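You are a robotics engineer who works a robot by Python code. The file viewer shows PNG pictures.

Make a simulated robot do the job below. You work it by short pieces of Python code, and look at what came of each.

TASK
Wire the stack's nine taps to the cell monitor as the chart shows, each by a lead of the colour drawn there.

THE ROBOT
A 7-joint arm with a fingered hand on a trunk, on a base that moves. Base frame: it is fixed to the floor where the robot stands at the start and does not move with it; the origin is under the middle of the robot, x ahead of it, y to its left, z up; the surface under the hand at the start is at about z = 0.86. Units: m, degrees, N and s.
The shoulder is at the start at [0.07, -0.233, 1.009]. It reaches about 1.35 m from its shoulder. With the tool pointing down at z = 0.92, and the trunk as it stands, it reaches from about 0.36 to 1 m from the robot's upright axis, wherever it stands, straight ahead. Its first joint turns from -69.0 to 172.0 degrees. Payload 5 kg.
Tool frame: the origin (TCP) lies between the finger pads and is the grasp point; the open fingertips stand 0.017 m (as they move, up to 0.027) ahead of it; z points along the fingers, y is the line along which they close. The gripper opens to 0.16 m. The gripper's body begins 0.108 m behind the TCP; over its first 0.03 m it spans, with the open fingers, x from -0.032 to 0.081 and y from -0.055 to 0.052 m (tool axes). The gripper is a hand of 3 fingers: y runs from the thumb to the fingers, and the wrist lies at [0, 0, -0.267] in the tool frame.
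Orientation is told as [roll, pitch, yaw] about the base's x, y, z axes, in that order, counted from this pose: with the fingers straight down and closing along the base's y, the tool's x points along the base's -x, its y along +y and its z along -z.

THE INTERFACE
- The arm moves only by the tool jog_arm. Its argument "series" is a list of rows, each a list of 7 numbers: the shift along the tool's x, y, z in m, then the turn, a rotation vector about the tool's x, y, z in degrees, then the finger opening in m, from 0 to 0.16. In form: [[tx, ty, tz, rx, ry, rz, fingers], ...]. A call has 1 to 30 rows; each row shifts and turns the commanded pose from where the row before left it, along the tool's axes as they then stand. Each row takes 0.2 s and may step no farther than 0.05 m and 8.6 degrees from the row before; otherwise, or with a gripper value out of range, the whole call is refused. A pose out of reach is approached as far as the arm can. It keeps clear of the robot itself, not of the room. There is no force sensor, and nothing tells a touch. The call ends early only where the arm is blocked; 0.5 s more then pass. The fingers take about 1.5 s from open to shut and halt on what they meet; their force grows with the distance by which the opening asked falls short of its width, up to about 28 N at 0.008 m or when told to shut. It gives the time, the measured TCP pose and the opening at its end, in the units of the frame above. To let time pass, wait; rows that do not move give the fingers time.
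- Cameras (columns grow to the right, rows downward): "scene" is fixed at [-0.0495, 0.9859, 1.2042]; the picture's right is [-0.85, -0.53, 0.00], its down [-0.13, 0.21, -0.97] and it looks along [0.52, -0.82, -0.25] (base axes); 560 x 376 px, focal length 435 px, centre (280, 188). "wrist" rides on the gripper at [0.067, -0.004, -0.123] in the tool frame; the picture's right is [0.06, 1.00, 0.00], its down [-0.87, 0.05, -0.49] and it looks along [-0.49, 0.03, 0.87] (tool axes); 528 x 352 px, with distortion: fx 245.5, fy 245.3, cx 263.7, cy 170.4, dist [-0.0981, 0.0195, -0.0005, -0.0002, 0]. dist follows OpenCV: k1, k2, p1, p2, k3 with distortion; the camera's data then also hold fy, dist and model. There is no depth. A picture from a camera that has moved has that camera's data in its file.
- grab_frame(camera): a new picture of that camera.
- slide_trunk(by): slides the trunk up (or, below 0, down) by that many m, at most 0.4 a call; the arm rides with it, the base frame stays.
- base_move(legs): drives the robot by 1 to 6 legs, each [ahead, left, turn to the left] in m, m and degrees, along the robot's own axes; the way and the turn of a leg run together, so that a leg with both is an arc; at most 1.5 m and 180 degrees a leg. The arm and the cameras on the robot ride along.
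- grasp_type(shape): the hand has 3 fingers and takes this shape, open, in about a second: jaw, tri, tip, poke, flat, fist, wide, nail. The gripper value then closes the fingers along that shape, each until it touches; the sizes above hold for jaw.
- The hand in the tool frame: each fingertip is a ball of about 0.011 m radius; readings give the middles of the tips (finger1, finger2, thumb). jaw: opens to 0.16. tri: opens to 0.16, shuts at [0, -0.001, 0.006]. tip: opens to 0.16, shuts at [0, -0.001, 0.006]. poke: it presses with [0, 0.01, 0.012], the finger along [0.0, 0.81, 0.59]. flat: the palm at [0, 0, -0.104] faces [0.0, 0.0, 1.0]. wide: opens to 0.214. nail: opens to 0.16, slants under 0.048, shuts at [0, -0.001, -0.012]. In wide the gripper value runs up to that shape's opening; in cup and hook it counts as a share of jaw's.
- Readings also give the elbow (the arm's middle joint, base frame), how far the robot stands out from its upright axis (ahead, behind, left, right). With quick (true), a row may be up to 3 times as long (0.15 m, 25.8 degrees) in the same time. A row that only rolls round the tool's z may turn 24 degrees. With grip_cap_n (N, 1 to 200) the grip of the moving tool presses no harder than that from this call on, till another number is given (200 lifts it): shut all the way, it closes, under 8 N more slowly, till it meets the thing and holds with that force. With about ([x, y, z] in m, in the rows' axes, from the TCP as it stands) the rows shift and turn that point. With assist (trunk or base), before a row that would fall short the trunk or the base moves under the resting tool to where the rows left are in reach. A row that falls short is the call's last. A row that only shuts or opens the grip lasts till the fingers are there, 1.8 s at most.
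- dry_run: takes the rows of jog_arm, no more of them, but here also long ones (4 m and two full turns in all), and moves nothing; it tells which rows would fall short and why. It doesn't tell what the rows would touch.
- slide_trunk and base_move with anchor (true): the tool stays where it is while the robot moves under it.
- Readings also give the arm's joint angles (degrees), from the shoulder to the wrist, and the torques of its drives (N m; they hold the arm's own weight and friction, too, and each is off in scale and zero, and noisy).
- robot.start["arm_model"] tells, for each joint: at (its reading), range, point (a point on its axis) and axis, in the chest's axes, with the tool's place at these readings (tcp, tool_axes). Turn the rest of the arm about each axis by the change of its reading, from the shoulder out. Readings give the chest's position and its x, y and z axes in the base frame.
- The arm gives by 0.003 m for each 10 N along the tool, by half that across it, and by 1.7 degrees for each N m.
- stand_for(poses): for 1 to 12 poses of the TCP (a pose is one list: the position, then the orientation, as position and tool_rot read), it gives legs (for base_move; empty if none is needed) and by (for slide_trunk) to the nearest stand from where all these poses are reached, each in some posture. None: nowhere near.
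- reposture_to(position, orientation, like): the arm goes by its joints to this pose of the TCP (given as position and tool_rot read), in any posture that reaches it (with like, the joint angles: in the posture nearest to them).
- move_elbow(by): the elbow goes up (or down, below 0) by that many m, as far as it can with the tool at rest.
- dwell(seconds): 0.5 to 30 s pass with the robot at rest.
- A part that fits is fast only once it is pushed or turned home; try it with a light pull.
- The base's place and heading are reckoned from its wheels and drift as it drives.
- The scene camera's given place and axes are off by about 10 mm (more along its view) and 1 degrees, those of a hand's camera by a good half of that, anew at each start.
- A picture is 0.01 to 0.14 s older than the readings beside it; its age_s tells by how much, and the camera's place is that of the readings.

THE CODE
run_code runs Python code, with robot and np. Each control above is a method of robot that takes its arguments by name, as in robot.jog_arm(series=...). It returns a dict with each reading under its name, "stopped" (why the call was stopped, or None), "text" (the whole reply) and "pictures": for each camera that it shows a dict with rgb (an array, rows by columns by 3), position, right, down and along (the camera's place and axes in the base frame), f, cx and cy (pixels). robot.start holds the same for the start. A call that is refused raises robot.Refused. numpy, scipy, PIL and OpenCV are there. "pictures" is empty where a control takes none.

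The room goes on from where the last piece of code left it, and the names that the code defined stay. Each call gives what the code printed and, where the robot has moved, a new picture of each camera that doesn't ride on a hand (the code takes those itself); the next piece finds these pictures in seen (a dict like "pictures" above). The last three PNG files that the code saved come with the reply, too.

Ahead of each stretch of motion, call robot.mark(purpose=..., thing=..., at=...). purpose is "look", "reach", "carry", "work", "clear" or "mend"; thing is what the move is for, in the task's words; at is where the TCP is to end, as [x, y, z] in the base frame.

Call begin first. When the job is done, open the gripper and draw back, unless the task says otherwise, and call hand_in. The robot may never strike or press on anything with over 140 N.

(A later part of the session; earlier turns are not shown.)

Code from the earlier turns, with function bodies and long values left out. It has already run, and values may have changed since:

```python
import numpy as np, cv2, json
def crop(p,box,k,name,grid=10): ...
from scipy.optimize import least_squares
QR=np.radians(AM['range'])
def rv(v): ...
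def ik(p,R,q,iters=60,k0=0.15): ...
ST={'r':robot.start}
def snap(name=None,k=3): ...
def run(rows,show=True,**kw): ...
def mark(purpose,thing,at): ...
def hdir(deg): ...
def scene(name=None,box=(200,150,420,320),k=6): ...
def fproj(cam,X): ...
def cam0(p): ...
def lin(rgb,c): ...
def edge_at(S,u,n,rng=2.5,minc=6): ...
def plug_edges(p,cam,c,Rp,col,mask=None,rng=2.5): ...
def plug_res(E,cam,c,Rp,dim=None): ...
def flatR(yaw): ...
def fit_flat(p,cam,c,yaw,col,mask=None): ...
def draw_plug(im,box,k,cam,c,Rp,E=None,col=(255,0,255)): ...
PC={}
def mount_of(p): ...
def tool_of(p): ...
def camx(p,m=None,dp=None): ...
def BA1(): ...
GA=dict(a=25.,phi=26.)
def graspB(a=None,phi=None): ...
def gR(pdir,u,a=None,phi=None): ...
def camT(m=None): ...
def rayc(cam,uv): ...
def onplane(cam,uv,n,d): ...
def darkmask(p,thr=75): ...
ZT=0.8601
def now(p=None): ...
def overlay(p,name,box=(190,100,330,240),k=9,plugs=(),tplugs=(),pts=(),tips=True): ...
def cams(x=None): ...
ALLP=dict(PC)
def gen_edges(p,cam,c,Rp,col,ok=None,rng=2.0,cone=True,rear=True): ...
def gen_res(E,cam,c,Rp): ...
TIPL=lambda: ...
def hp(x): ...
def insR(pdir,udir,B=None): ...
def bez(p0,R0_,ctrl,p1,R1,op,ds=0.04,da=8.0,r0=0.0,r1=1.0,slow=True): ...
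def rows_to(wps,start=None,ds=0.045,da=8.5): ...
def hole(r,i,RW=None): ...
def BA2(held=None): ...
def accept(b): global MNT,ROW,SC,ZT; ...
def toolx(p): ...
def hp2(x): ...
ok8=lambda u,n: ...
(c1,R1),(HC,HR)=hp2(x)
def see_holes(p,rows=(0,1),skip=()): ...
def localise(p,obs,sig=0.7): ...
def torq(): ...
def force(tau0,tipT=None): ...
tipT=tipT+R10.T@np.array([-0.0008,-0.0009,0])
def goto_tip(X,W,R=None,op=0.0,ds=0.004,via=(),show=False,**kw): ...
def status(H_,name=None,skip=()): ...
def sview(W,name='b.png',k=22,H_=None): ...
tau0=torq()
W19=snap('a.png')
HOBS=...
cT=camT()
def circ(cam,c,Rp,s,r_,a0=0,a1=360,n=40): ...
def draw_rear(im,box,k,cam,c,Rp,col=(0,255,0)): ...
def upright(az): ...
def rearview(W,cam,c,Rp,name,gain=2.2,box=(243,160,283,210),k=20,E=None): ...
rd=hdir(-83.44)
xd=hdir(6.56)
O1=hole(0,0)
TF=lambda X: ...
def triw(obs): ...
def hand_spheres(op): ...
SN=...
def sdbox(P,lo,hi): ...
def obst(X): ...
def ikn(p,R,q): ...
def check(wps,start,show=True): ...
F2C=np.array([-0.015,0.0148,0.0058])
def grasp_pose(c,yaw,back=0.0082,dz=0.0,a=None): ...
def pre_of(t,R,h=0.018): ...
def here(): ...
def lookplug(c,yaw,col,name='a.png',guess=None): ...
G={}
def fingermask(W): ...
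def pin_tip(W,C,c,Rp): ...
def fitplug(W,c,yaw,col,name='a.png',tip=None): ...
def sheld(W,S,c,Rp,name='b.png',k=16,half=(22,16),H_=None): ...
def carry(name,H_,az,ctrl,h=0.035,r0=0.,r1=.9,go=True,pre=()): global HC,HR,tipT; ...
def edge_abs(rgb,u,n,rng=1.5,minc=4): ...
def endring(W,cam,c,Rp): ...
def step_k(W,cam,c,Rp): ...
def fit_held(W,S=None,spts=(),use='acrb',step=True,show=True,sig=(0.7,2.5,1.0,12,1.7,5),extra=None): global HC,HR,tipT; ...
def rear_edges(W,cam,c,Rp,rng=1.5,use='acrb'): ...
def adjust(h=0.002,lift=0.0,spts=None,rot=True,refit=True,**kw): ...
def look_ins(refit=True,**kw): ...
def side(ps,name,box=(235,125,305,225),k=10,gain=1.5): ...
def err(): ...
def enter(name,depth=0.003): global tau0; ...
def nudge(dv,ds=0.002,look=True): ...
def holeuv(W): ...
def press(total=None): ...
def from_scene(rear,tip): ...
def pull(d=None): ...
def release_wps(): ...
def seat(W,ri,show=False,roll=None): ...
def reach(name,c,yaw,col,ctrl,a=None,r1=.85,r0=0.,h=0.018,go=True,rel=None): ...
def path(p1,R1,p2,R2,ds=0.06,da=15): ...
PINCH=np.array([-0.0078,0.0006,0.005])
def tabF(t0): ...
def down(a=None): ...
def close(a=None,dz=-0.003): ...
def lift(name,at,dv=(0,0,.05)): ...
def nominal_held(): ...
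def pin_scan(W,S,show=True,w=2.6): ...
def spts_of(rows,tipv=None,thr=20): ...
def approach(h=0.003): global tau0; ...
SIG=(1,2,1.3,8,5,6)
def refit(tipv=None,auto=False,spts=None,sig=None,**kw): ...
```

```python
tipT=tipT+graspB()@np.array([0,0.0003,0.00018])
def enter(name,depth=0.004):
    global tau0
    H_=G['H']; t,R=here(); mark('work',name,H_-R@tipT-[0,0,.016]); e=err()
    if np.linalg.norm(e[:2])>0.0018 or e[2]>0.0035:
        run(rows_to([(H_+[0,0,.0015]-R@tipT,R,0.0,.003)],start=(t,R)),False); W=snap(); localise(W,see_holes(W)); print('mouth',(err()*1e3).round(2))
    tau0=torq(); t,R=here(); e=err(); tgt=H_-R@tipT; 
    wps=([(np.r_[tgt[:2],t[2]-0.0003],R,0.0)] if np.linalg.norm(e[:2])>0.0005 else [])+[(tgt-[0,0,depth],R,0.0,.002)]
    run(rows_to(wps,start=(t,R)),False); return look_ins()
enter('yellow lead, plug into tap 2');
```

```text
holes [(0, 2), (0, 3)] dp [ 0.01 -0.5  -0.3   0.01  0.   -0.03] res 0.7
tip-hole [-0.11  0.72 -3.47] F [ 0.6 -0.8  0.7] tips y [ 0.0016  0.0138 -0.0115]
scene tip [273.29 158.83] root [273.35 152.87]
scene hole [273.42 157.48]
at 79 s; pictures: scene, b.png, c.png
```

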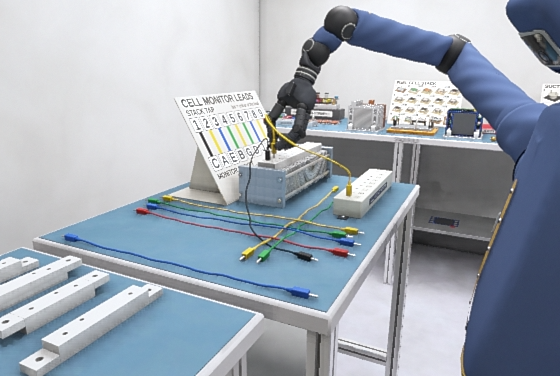

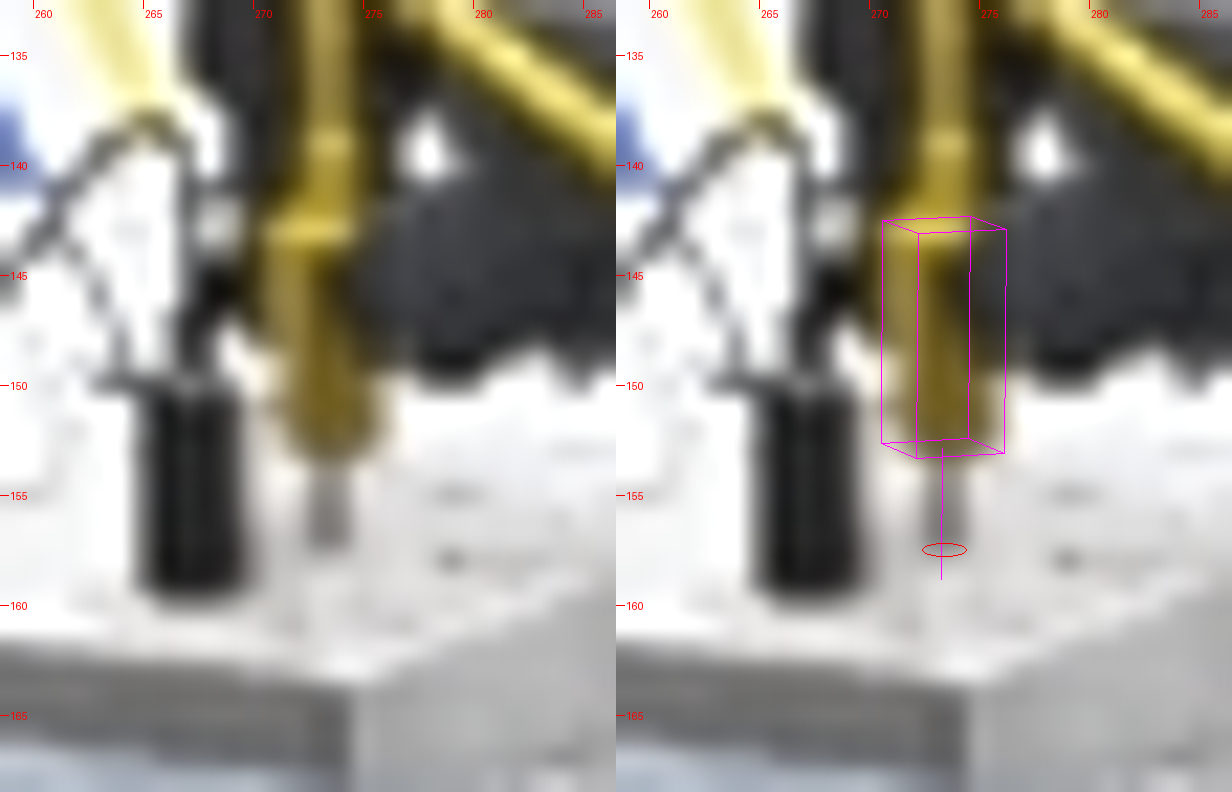

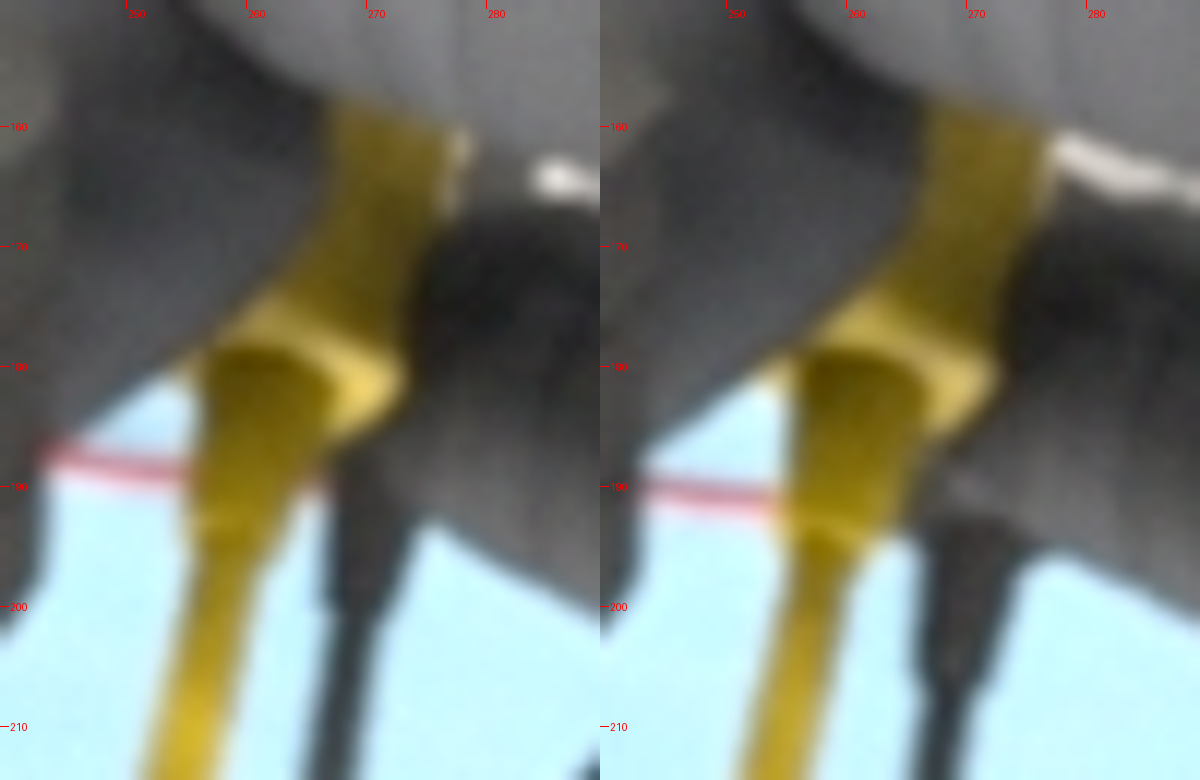

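```python
def press():
    e=err(); F=force(tau0,tipT)[2]; d=(16+e[2]*1e3)+(17-max(F,0))/2.1
    W=nudge([0,0,-d],ds=.0035); F=force(tau0,tipT)[2]; s_=seat(W,G['ri']); print('cmd',round(d,1),'seat',s_)
    if F<16.5: W=nudge([0,0,-(19.5-F)/2.2]); print('seat',seat(W,G['ri']))
def pull(d=None):
    F=force(tau0,tipT)[2]; W=nudge([0,0,d or (F+4)/2.5],ds=.004); print('seat after pull',seat(W,G['ri']))
press(); pull()
```

```text
holes [(0, 3)] dp [ 0.17  0.59  0.37 -0.   -0.    0.  ] res 0.1
tip-hole [  0.76   0.35 -17.3 ] F [-1.4  1.6 18.6] tips y [ 0.0001  0.0138 -0.0089]
scene tip [273.08 163.86] root [273.15 157.94]
scene hole [273.42 157.48]
cmd 20.3 seat [0.12 0.96]
holes [(0, 2), (0, 3)] dp [-0.12  0.87 -1.21 -0.    0.   -0.03] res 1.0
tip-hole [  1.24   0.99 -15.83] F [-1.4 -0.8 -6.4] tips y [ 0.0001  0.0138 -0.009 ]
scene tip [272.8  163.34] root [272.81 157.42]
scene hole [273.42 157.48]
seat after pull [1.41 1.24]
at 82 s; pictures: scene, b.png, c.png
```

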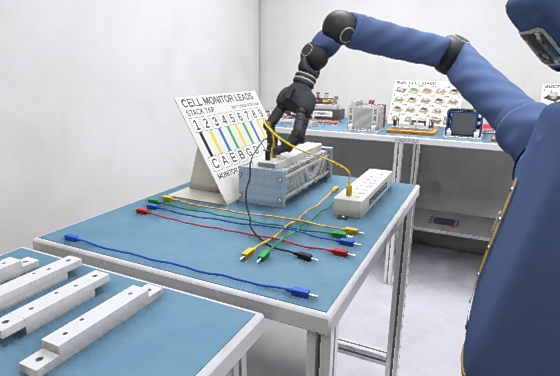

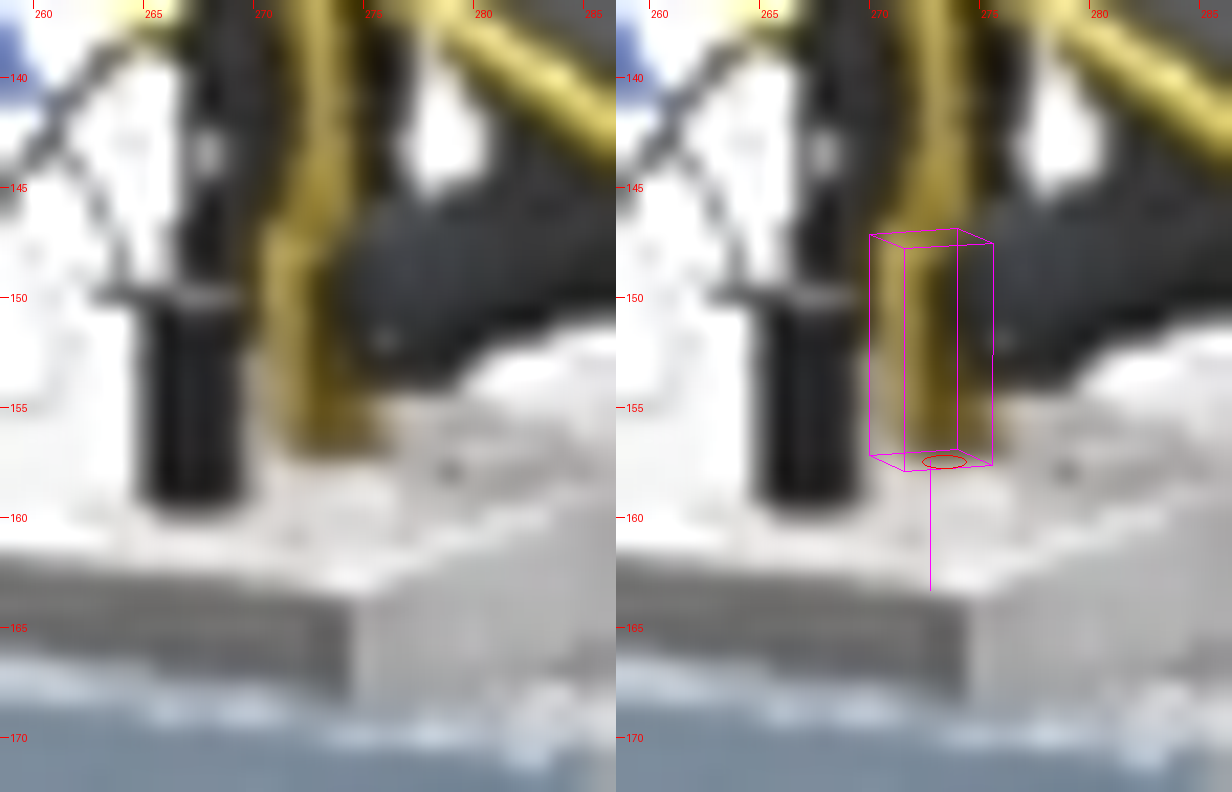

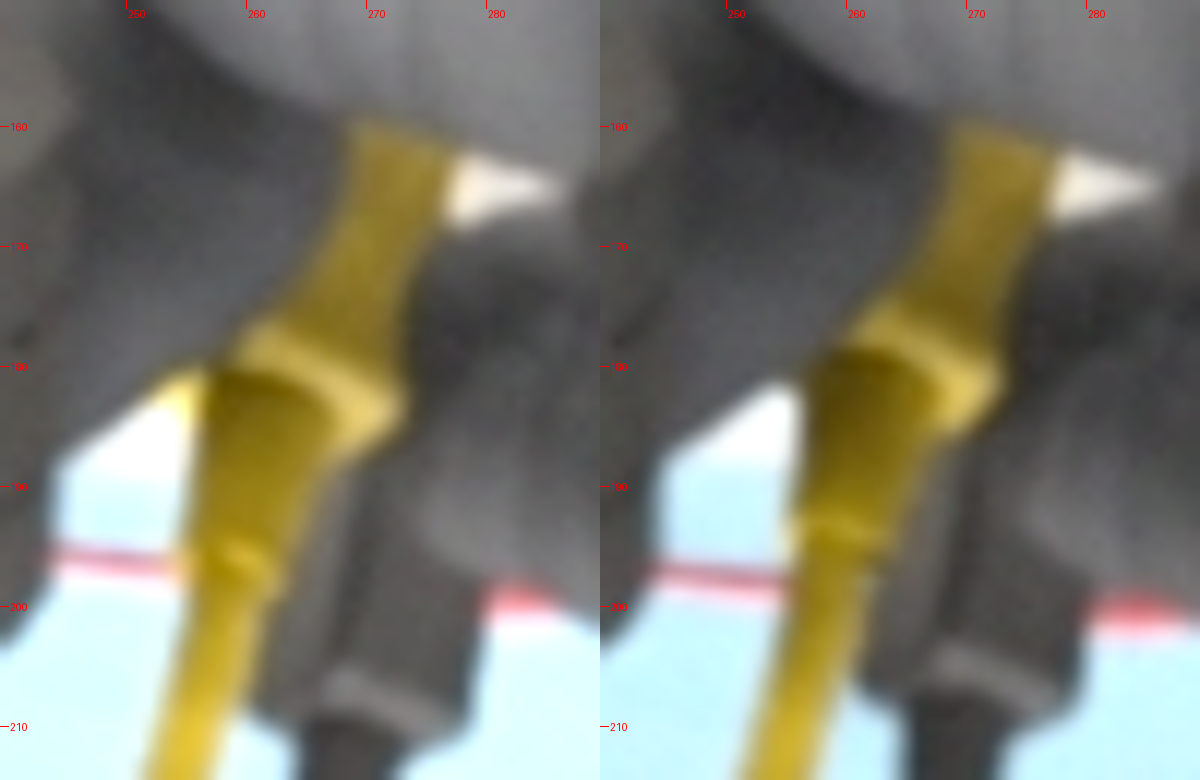

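```python
W=nudge([-0.5,-0.3,-2.8]); print(seat(W,G['ri']))
def seat_free(W,ri,col,az=None,name=None):
    r_,i=ri; ob=see_holes(W); localise(W,ob); C=camx(W); c0=hole(r_,i)+[0,0,.0135]; best=None
    M=fingermask(W); ok=lambda u,n:not any(M[int(round(q[1])),int(round(q[0]))] for q in(u,u+2*n))
    t,R=toolx(W); u=R@graspB()[:,2]; az=np.degrees(np.arctan2(u[1],u[0]))-8 if az is None else az; x=np.zeros(4)
    def st(x):
        Rp=upright(az+x[1]); Rt=rv(np.radians([x[2],x[3],0])); return hole(r_,i)+Rt@[0,0,.0135+x[0]/1e3],Rt@Rp
    for rng in (3,2,1.5):
        E=gen_edges(W,C,*st(x),col,ok,rng,True,False); o=least_squares(lambda x:np.r_[gen_res(E,C,*st(x)),x[1]/40,x[2:]/3],x,loss='soft_l1',f_scale=.3); x=o.x
    if name:
        u=fproj(C,c0)[0].round().astype(int); overlay(W,name,box=(u[0]-30,u[1]-30,u[0]+30,u[1]+35),k=12,plugs=[(*st(x),E[:,1:])],tips=False)
    return x.round(2)
print('A free',seat_free(W19,(1,0),'Y')); print('1 free',seat_free(G['Wrel'],(0,0),'K',name='a.png'))
```

```text
holes [(0, 2), (0, 3)] dp [-0.05  0.89 -1.24 -0.   -0.   -0.04] res 1.0
tip-hole [  1.28   0.86 -16.11] F [-1.4  0.1 -1.9] tips y [ 0.0001  0.0138 -0.009 ]
scene tip [272.81 163.43] root [272.84 157.52]
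scene hole [273.42 157.48]
[1.28 1.1 ]
holes [(1, 1), (1, 2)] dp [-0.35  0.92  0.3   0.01  0.01  0.  ] res 0.4
A free [ 2.17 17.96  0.05  0.13]
holes [(0, 1), (0, 2)] dp [-0.2   1.1   0.65  0.01  0.   -0.  ] res 0.2
1 free [ 0.82  5.78 -1.22 -0.67]
at 83 s; pictures: scene, b.png, c.png, a.png
```

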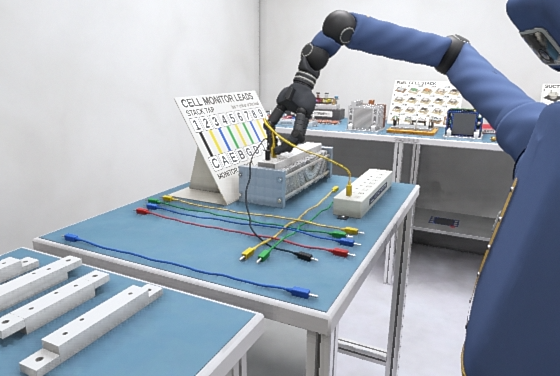

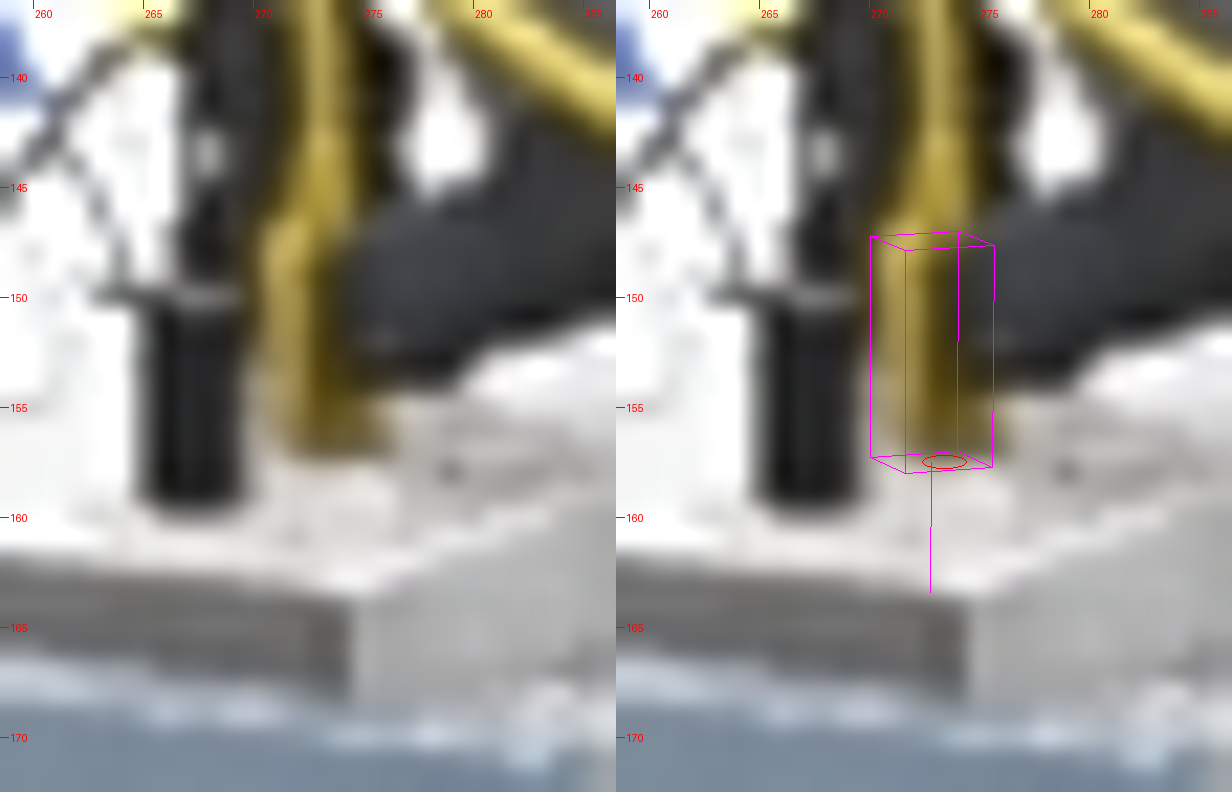

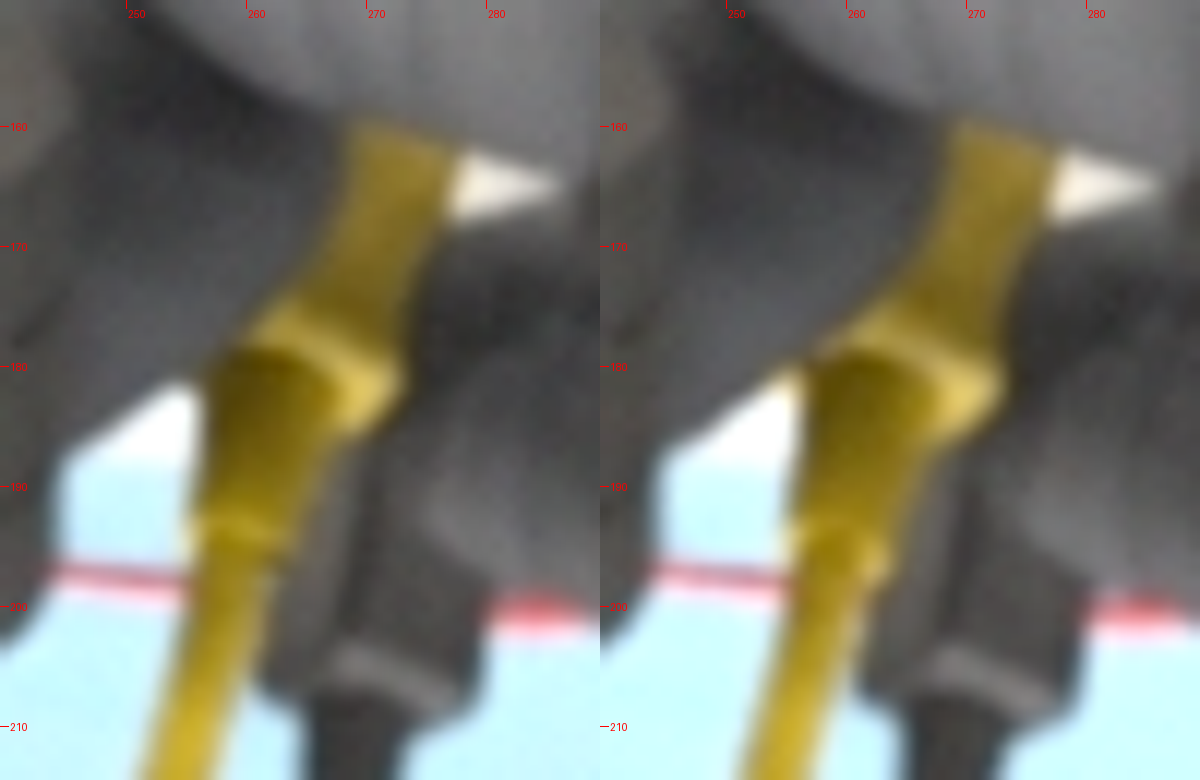

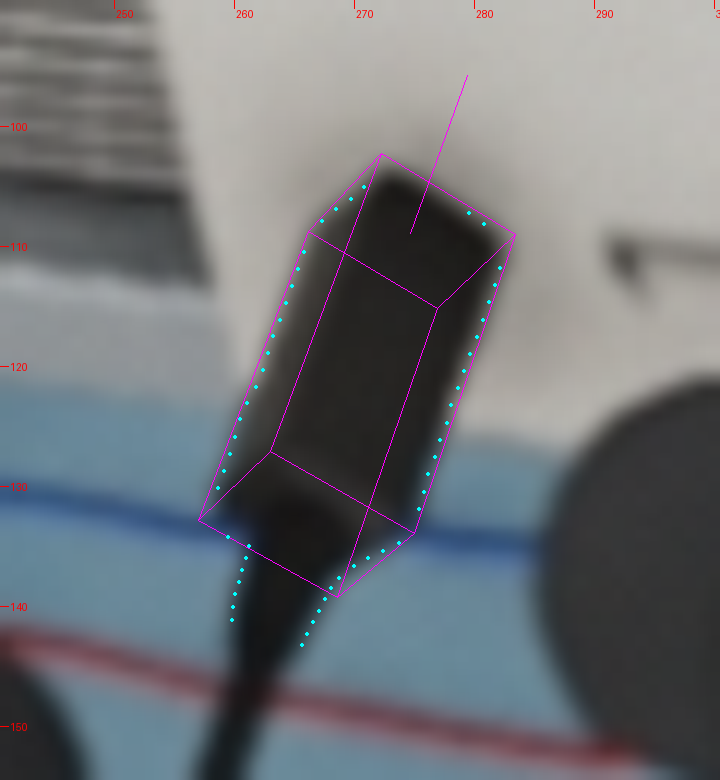

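```python
W=nudge([-1.3,-0.9,0]); print(seat(W,G['ri'])); W=nudge([0,0,-5.5],ds=.003); print(seat(W,G['ri']))
```

```text
holes [(0, 2), (0, 3)] dp [ 0.5   0.36 -0.15  0.   -0.   -0.03] res 0.9
tip-hole [ -0.08  -0.38 -16.05] F [0.3 1.4 0.6] tips y [ 0.0009  0.0138 -0.0109]
scene tip [273.49 163.39] root [273.52 157.47]
scene hole [273.42 157.48]
[0.18 0.84]
holes [(0, 3)] dp [ 0.68 -0.95 -0.38 -0.   -0.    0.  ] res 0.1
tip-hole [ -0.5   -1.37 -15.81] F [0.3 3.3 9.8] tips y [-0.0004  0.0138 -0.0106]
scene tip [273.83 163.25] root [273.88 157.34]
scene hole [273.42 157.48]
[-0.36  0.56]
at 84 s; pictures: scene, b.png, c.png
```

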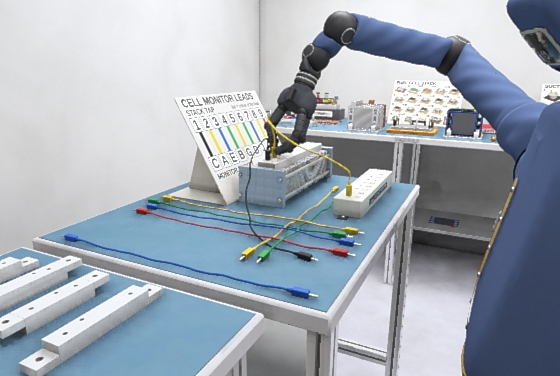

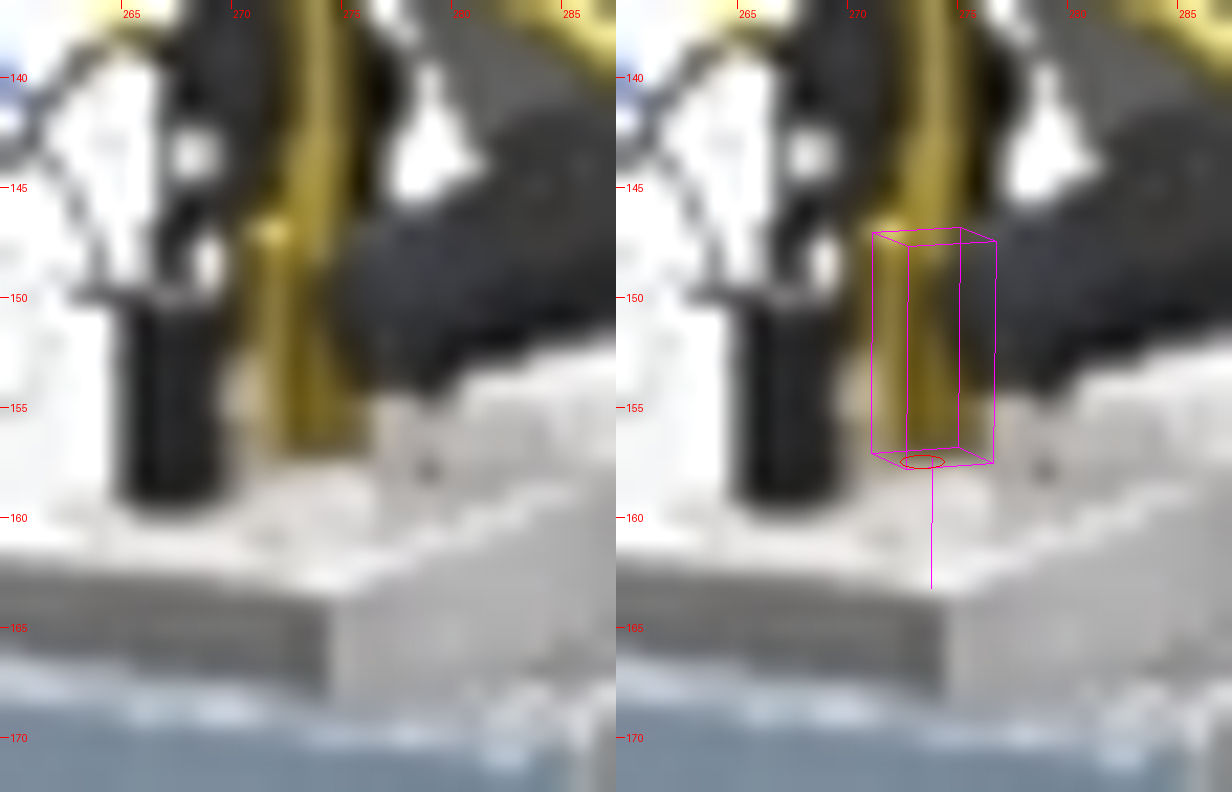

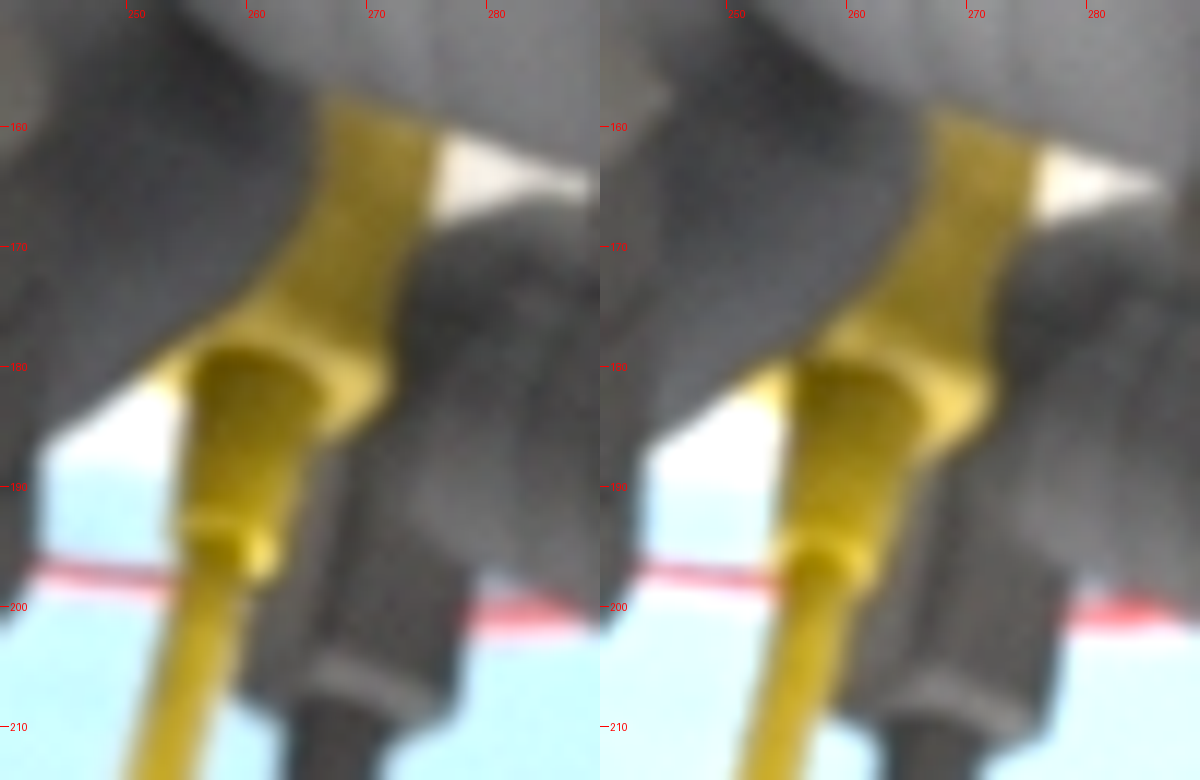

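```python
def release_wps():
    t,R=here(); ud=hdir(G['az']); F=force(tau0,tipT)[2]; t1=t+[0,0,np.clip(F/2600,-.001,.004)]
    return [(t1,R,0.019)]+bez(t1,R,[t1+ud*0.016+[0,0,.008]],t1+ud*0.028+[0,0,.05],R,0.019,ds=0.03,slow=False)
def release(name):
    wps=release_wps(); mark('clear',name,wps[-1][0]); run(rows_to(wps,start=here()),False); W=snap('a.png',2); G['Wrel']=W; ob=see_holes(W); localise(W,ob); HOBS.extend(ob); return W
release('yellow lead, plug in tap 2'); S=scene('b.png',(200,90,400,270),7)
def FT(ac,al,z=0.8663): return np.r_[(O1+xd*ac+rd*al)[:2],z]
def gtest(c,yaw,a,bx=0,by=0,q0s=None):
    pg,Rg=grasp_pose(c,yaw,a=a); S=hand_spheres(.014); X=pg+S[:,:3]@Rg.T; out={}
    for k,d in obst(X).items():
        if k=='table': continue
        d=d-S[:,3]; out[k]=(float(round(d.min(),3)),SN[d.argmin()])
    r=ST['r']; Cc=np.array(r['chest position'])+[bx,by,0]; best=None
    for q7 in (-120,0,120):
        q,e=ik(pg-Cc,Rg,np.radians([125,25,-110,115,-50,0,q7]),60); m=np.degrees(np.minimum(q-QR[:,0],QR[:,1]-q)).min()-e*1000
        if best is None or m>best[0]: best=(round(m),np.degrees(q).round())
    return out,best
for n,c,y in (('Y3r',FT(-.127,.18),-83),('G2l',PC['G2l'][0],97.7),('Y3l',PC['Y3l'][0],95.4),('R via H',FT(-.27,-.17),105),('B2 via 7',FT(-.165,-.16),120),('B1 via 7',FT(-.225,-.115),131),('out',FT(-.14,-.15),-83),('out2',FT(-.1,-.28),-80)):
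    for a in (29,36): print(n,a,gtest(c,y,a),gtest(c,y,a,-.1)[1])
```

```text
holes [(0, 2), (0, 3), (1, 1)] dp [-1.12  0.17 -0.46 -0.02 -0.02  0.04] res 0.4
Y3r 29 ({'stack': (-0.007, 'thP'), 'mon': (-0.004, 'f2P'), 'chart': (0.132, 'thP')}, (2, array([ 141.,   -8., -145.,  125.,  -82.,   26.,  -34.]))) (-33, array([ 136.,   -7., -147.,  111.,  -84.,   23.,  -46.]))
Y3r 36 ({'stack': (-0.007, 'thP'), 'mon': (-0.003, 'f2P'), 'chart': (0.133, 'thP')}, (3, array([ 142.,   -2., -143.,  126.,  -81.,   25.,  -36.]))) (0, array([ 138.,   -2., -147.,  112.,  -83.,   23.,  -47.]))
G2l 29 ({'stack': (0.066, 'j6'), 'mon': (0.073, 'j6'), 'chart': (0.22, 'box')}, (14, array([ 77.,  31., -67., 130., -48.,   2., 153.]))) (26, array([ 78.,  31., -69., 118., -48.,  10., 145.]))
G2l 36 ({'stack': (0.088, 'j6'), 'mon': (0.105, 'j6'), 'chart': (0.229, 'box')}, (14, array([ 85.,  30., -73., 129., -50.,   4., 158.]))) (24, array([ 82.,  28., -69., 117., -55.,  10., 148.]))
Y3l 29 ({'stack': (0.05, 'j6'), 'mon': (0.082, 'j6'), 'chart': (0.2, 'box')}, (17, array([ 76.,  30., -66., 127., -50.,   1., 152.]))) (29, array([ 75.,  29., -64., 115., -52.,   8., 143.]))
Y3l 36 ({'stack': (0.075, 'j6'), 'mon': (0.113, 'j6'), 'chart': (0.21, 'box')}, (15, array([ 83.,  28., -69., 126., -54.,   2., 157.]))) (25, array([ 82.,  27., -68., 114., -56.,   9., 147.]))
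R via H 29 ({'stack': (0.133, 'j6'), 'mon': (0.0, 'palm'), 'chart': (0.276, 'f2P')}, (1, array([ 85.,  55., -76., 143., -37.,  18., 149.]))) (13, array([ 80.,  51., -70., 131., -44.,  25., 142.]))
R via H 36 ({'stack': (0.141, 'box'), 'mon': (0.015, 'palm'), 'chart': (0.279, 'f2P')}, (1, array([ 91.,  52., -78., 143., -42.,  18., 154.]))) (13, array([ 86.,  49., -73., 131., -48.,  24., 144.]))
B2 via 7 29 ({'stack': (-0.001, 'w'), 'mon': (0.023, 'thM'), 'chart': (0.145, 'j6')}, (22, array([ 82.,  46., -72., 122., -50.,  39., 129.]))) (34, array([ 88.,  42., -80., 108., -50.,  46., 121.]))
B2 via 7 36 ({'stack': (0.012, 'box'), 'mon': (0.026, 'thM'), 'chart': (0.164, 'j6')}, (21, array([ 91.,  45., -80., 123., -50.,  38., 131.]))) (31, array([ 94.,  40., -84., 109., -53.,  44., 121.]))
B1 via 7 29 ({'stack': (0.009, 'j6'), 'mon': (-0.019, 'thM'), 'chart': (0.162, 'j6')}, (19, array([ 90.,  50., -81., 125., -48.,  50., 122.]))) (31, array([ 94.,  45., -86., 111., -53.,  56., 112.]))
B1 via 7 36 ({'stack': (0.039, 'j6'), 'mon': (-0.015, 'thP'), 'chart': (0.184, 'j6')}, (18, array([ 95.,  48., -83., 126., -51.,  47., 122.]))) (29, array([ 99.,  43., -89., 112., -55.,  53., 112.]))
out 29 ({'stack': (0.117, 'th'), 'mon': (0.114, 'f1'), 'chart': (0.191, 'thD')}, (-91, array([ 145.,  -23., -131.,  102.,  -84.,   52.,  -41.]))) (-113, array([ 139.,  -23., -142.,   90.,  -84.,   49.,  -52.]))
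out 36 ({'stack': (0.116, 'f1'), 'mon': (0.112, 'f1'), 'chart': (0.191, 'thD')}, (-45, array([ 145.,  -23., -128.,  103.,  -84.,   50.,  -37.]))) (-66, array([ 140.,  -23., -138.,   91.,  -84.,   48.,  -49.]))
out2 29 ({'stack': (0.224, 'f1'), 'mon': (0.25, 'f1'), 'chart': (0.241, 'th')}, (-214, array([ 147.,  -23., -135.,   86.,  -84.,   57.,  -53.]))) (-247, array([ 138.,  -23., -147.,   75.,  -84.,   55.,  -62.]))
out2 36 ({'stack': (0.221, 'f1'), 'mon': (0.247, 'f1D'), 'chart': (0.242, 'th')}, (-167, array([ 146.,  -23., -131.,   87.,  -84.,   56.,  -49.]))) (-201, array([ 138.,  -23., -143.,   75.,  -84.,   54.,  -59.]))
at 85 s; pictures: scene, a.png, b.png
```

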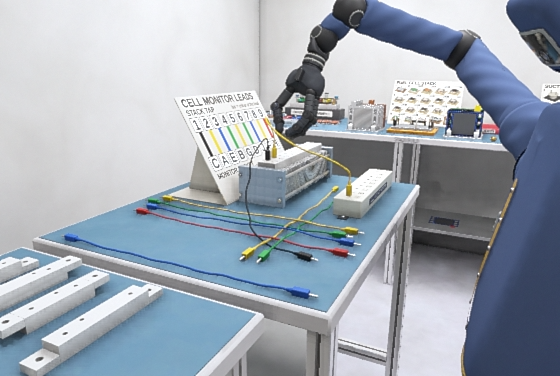

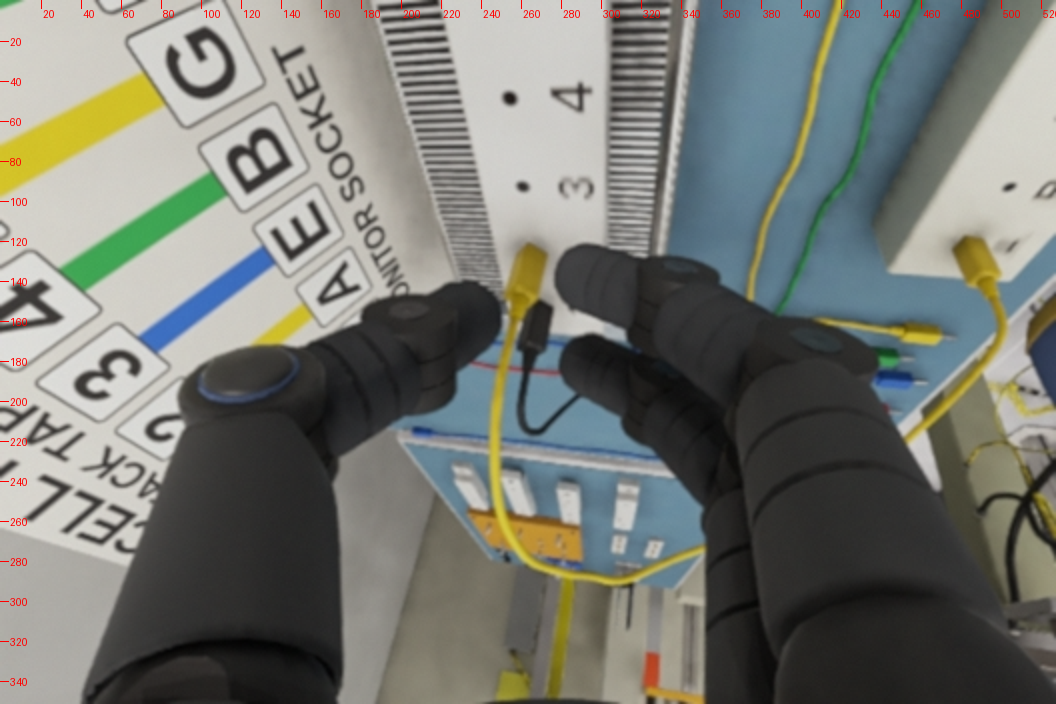

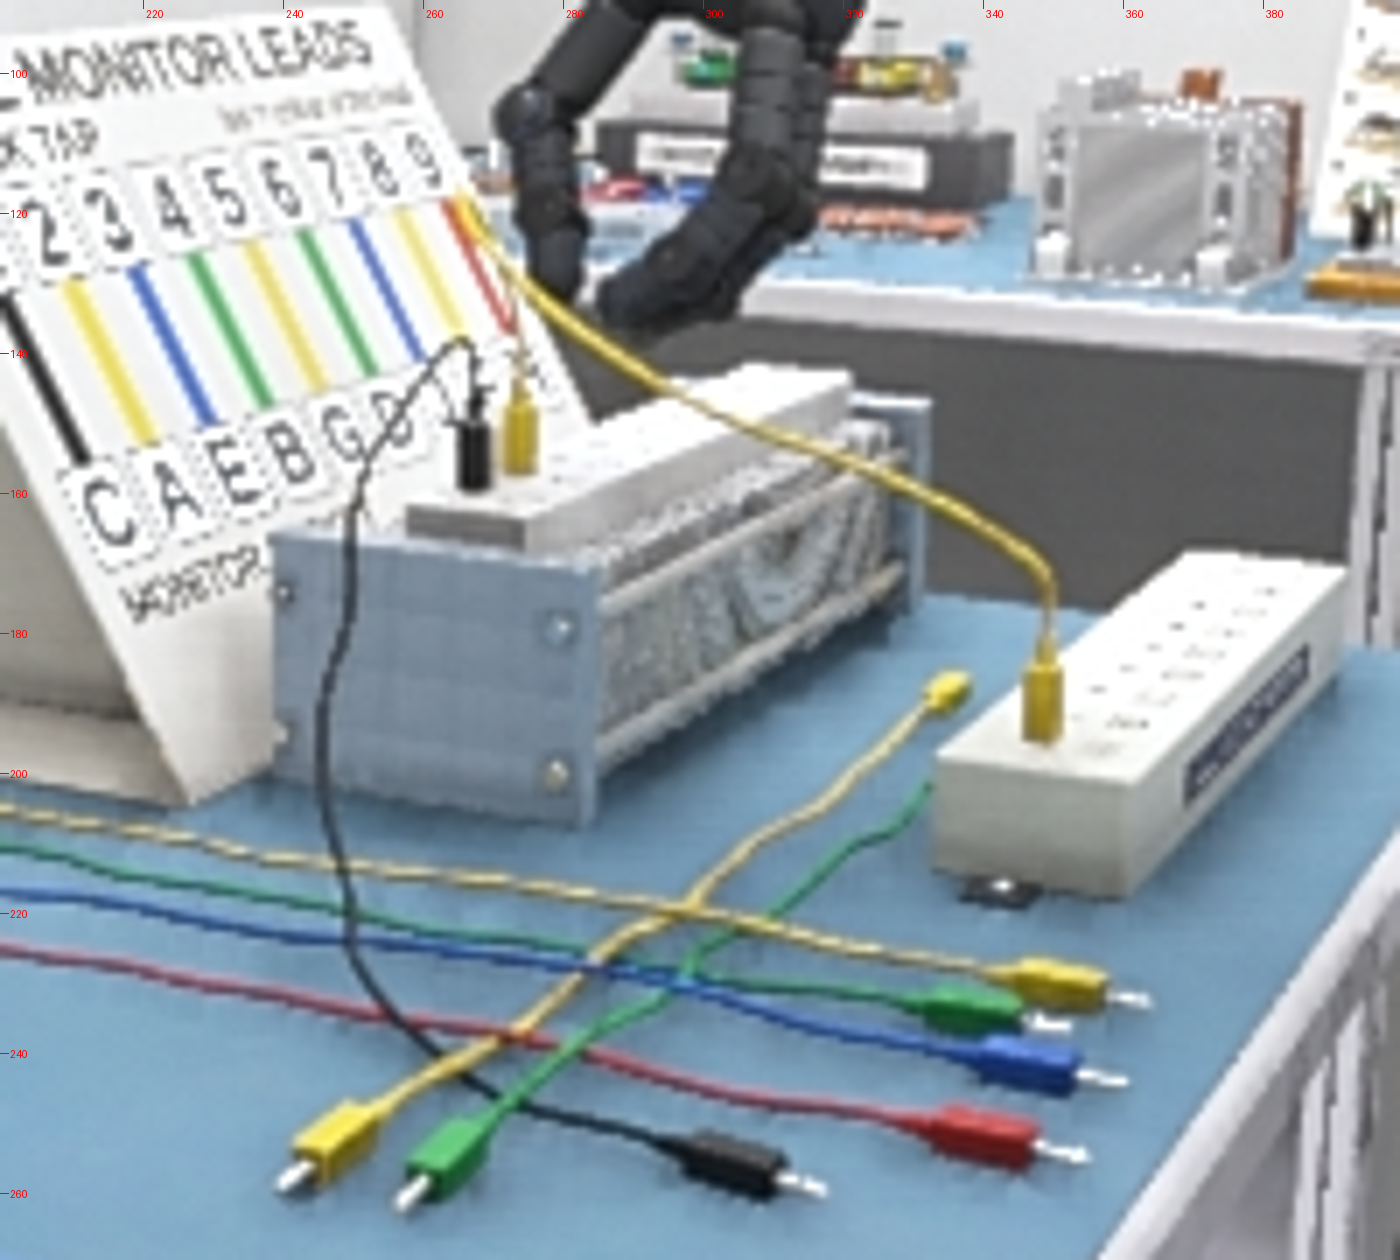

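```python
W=snap('a.png',2); S=scene('b.png',(0,60,560,376),2)
print(ST['r']['text'])
```

```text
time: 85.3
position: [0.5509, 0.005, 1.0415]
tool_rot: [-10.2, -25.6, 91.3]
opening: 0.0163
shape: jaw
fingertips: [[0.0142, 0.0166, 0.0063], [-0.0152, 0.0204, 0.0063], [0.0005, -0.0196, 0.0043]]
joint angles: [131.2, 49.5, -101.2, 112.0, -68.4, 33.0, -14.8]
joint torques: [35.35, -19.99, 23.03, -9.74, 2.11, -0.18, 0.01]
elbow: [0.2154, -0.4776, 1.2613]
joints allow a turn about the tool's z of: [190.0, -160.0]
trunk travel left (down, up): [-0.399, 0.541]
robot x, y, heading: [-0.1484, 0.1646, -0.1]
stands out: [0.769, 0.28, 0.28, 0.729]
chest position: [-0.1463, 0.1555, 1.0076]
chest axes: [[1.0, -0.0038, -0.0037], [0.0038, 1.0, 0.0041], [0.0037, -0.0041, 1.0]]
at 85 s; pictures: a.png, b.png
```

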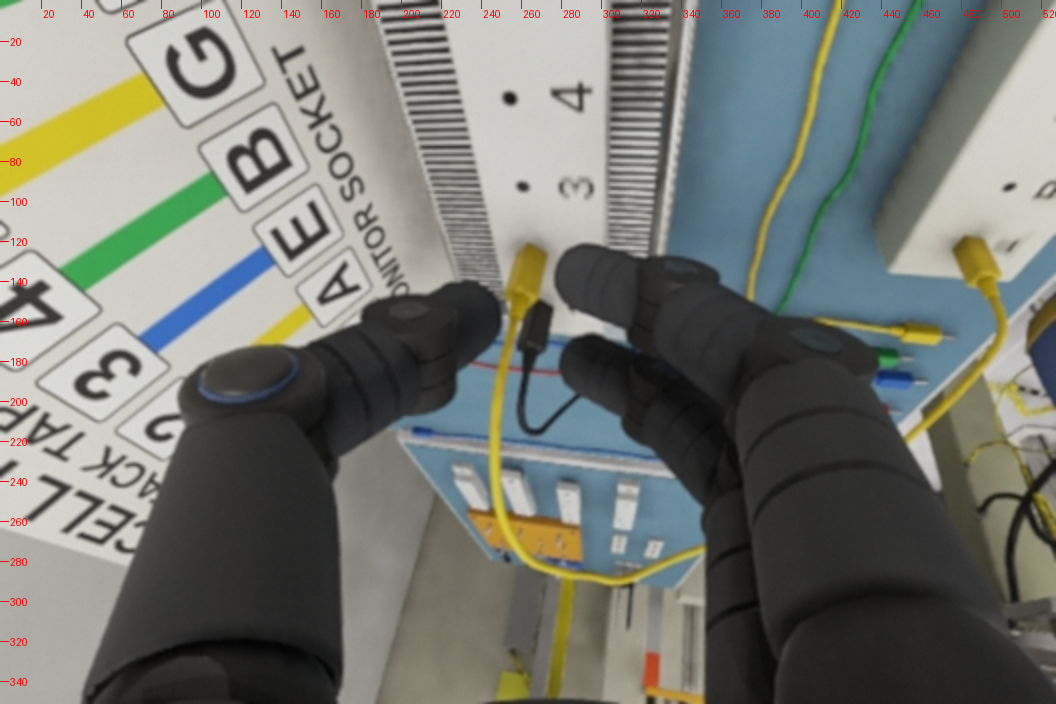

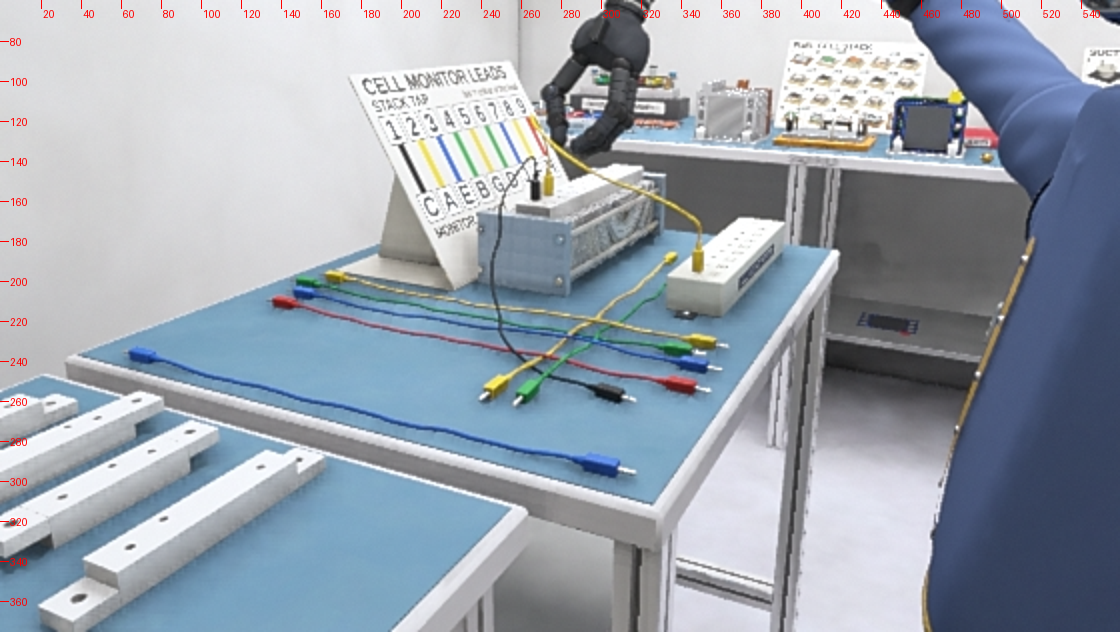

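```python
GA['a']=29.; GA['phi']=27.
print(ALLP)
S=scene('b.png',(120,180,200,225),14)
for k in ('Y1f','G1f','B1f','Rf'): print(k,fproj(cams(),ALLP[k][0]).round(1))
c,yaw=ALLP['B1f']
reach('blue lead, far plug',c,yaw,'B',lambda a,b:[a+[-.02,0,.10],b+[-.09,-.03,.22]],go=False)
print(PINCH,F2C,cT[0] if 'cT' in globals() else None)
```

```text
{'Kf': (array([0.7926, 0.3764, 0.8663]), 5.0), 'Rf': (array([0.7516, 0.3353, 0.8663]), 5.0), 'B1f': (array([0.7591, 0.2967, 0.8663]), 5.0), 'G1f': (array([0.7909, 0.2637, 0.8663]), 5.0), 'Y2f': (array([0.7567, 0.4818, 0.8663]), 5.0), 'Y3l': (array([0.3935, 0.3936, 0.8658]), np.float64(95.44799614708707)), 'G2l': (array([0.3629, 0.3858, 0.8658]), np.float64(97.75622364012673)), 'Kn': (array([0.2925, 0.3404, 0.8658]), np.float64(184.02997239959544)), 'Rn': (array([0.251 , 0.293 , 0.8658]), np.float64(184.8039382994471)), 'B1n': (array([0.2612, 0.2404, 0.8658]), np.float64(185.8191718375528)), 'G1n': (array([0.2913, 0.2121, 0.8658]), np.float64(186.76522153215254)), 'Y2n': (array([0.257 , 0.4312, 0.8658]), np.float64(185.78285827739347)), 'Y1n': (array([0.2789, 0.1775, 0.8658]), np.float64(184.3791538511912)), 'Y1f': (array([0.7795, 0.2254, 0.8663]), 5.0)}
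Y1f [[167.2 197.9]]
G1f [[153.  200.7]]
B1f [[151.6 206.2]]
Rf [[141.3 210.8]]
{'stack': (0.057, 'f1'), 'mon': (0.184, 'f1P'), 'chart': (0.022, 'f2P'), 'table': (0.007, 'thP')} ik 0.0 [ 120.    5. -117.  105.  -63.  -38. -113.]
0 21 every row is in reach
[-0.0078  0.0006  0.005 ] [-0.015   0.0148  0.0058] [ 0.0675 -0.0045 -0.1275]
at 85 s; pictures: scene, b.png
```

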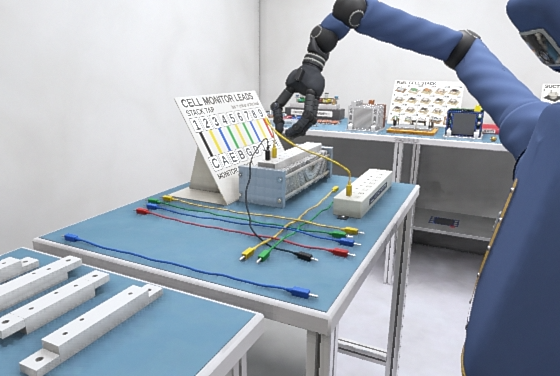

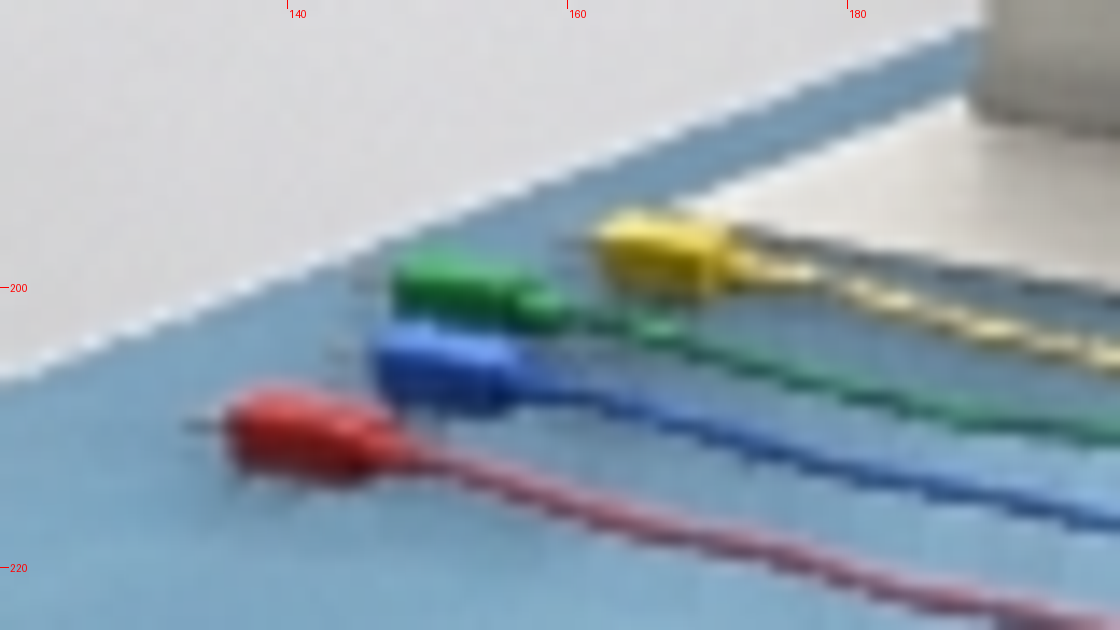

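```python
W=reach('blue lead, far plug',c,yaw,'B',lambda a,b:[a+[-.03,0,.10],b+[-.10,-.02,.22]])
crop(W,(0,0,528,352),2,'b.png',grid=20)
```

```text
{'stack': (0.057, 'f1'), 'mon': (0.183, 'f1P'), 'chart': (0.026, 'f2P'), 'table': (0.007, 'thP')} ik 0.0 [ 120.    5. -117.  105.  -63.  -37. -113.]
0 21 every row is in reach
t 90.0 stop None p [0.7386, 0.3003, 0.8971] rot [39.3, 51.1, -129.2] op 0.013 q [131.6, -0.7, -127.7, 107.6, -54.5, -30.5, -105.1]
plug [0.7585 0.2964 0.8663] 6.6 51 rms 0.31 tip [268.1404 135.9378]
at 90 s; pictures: scene, a.png, b.png
```

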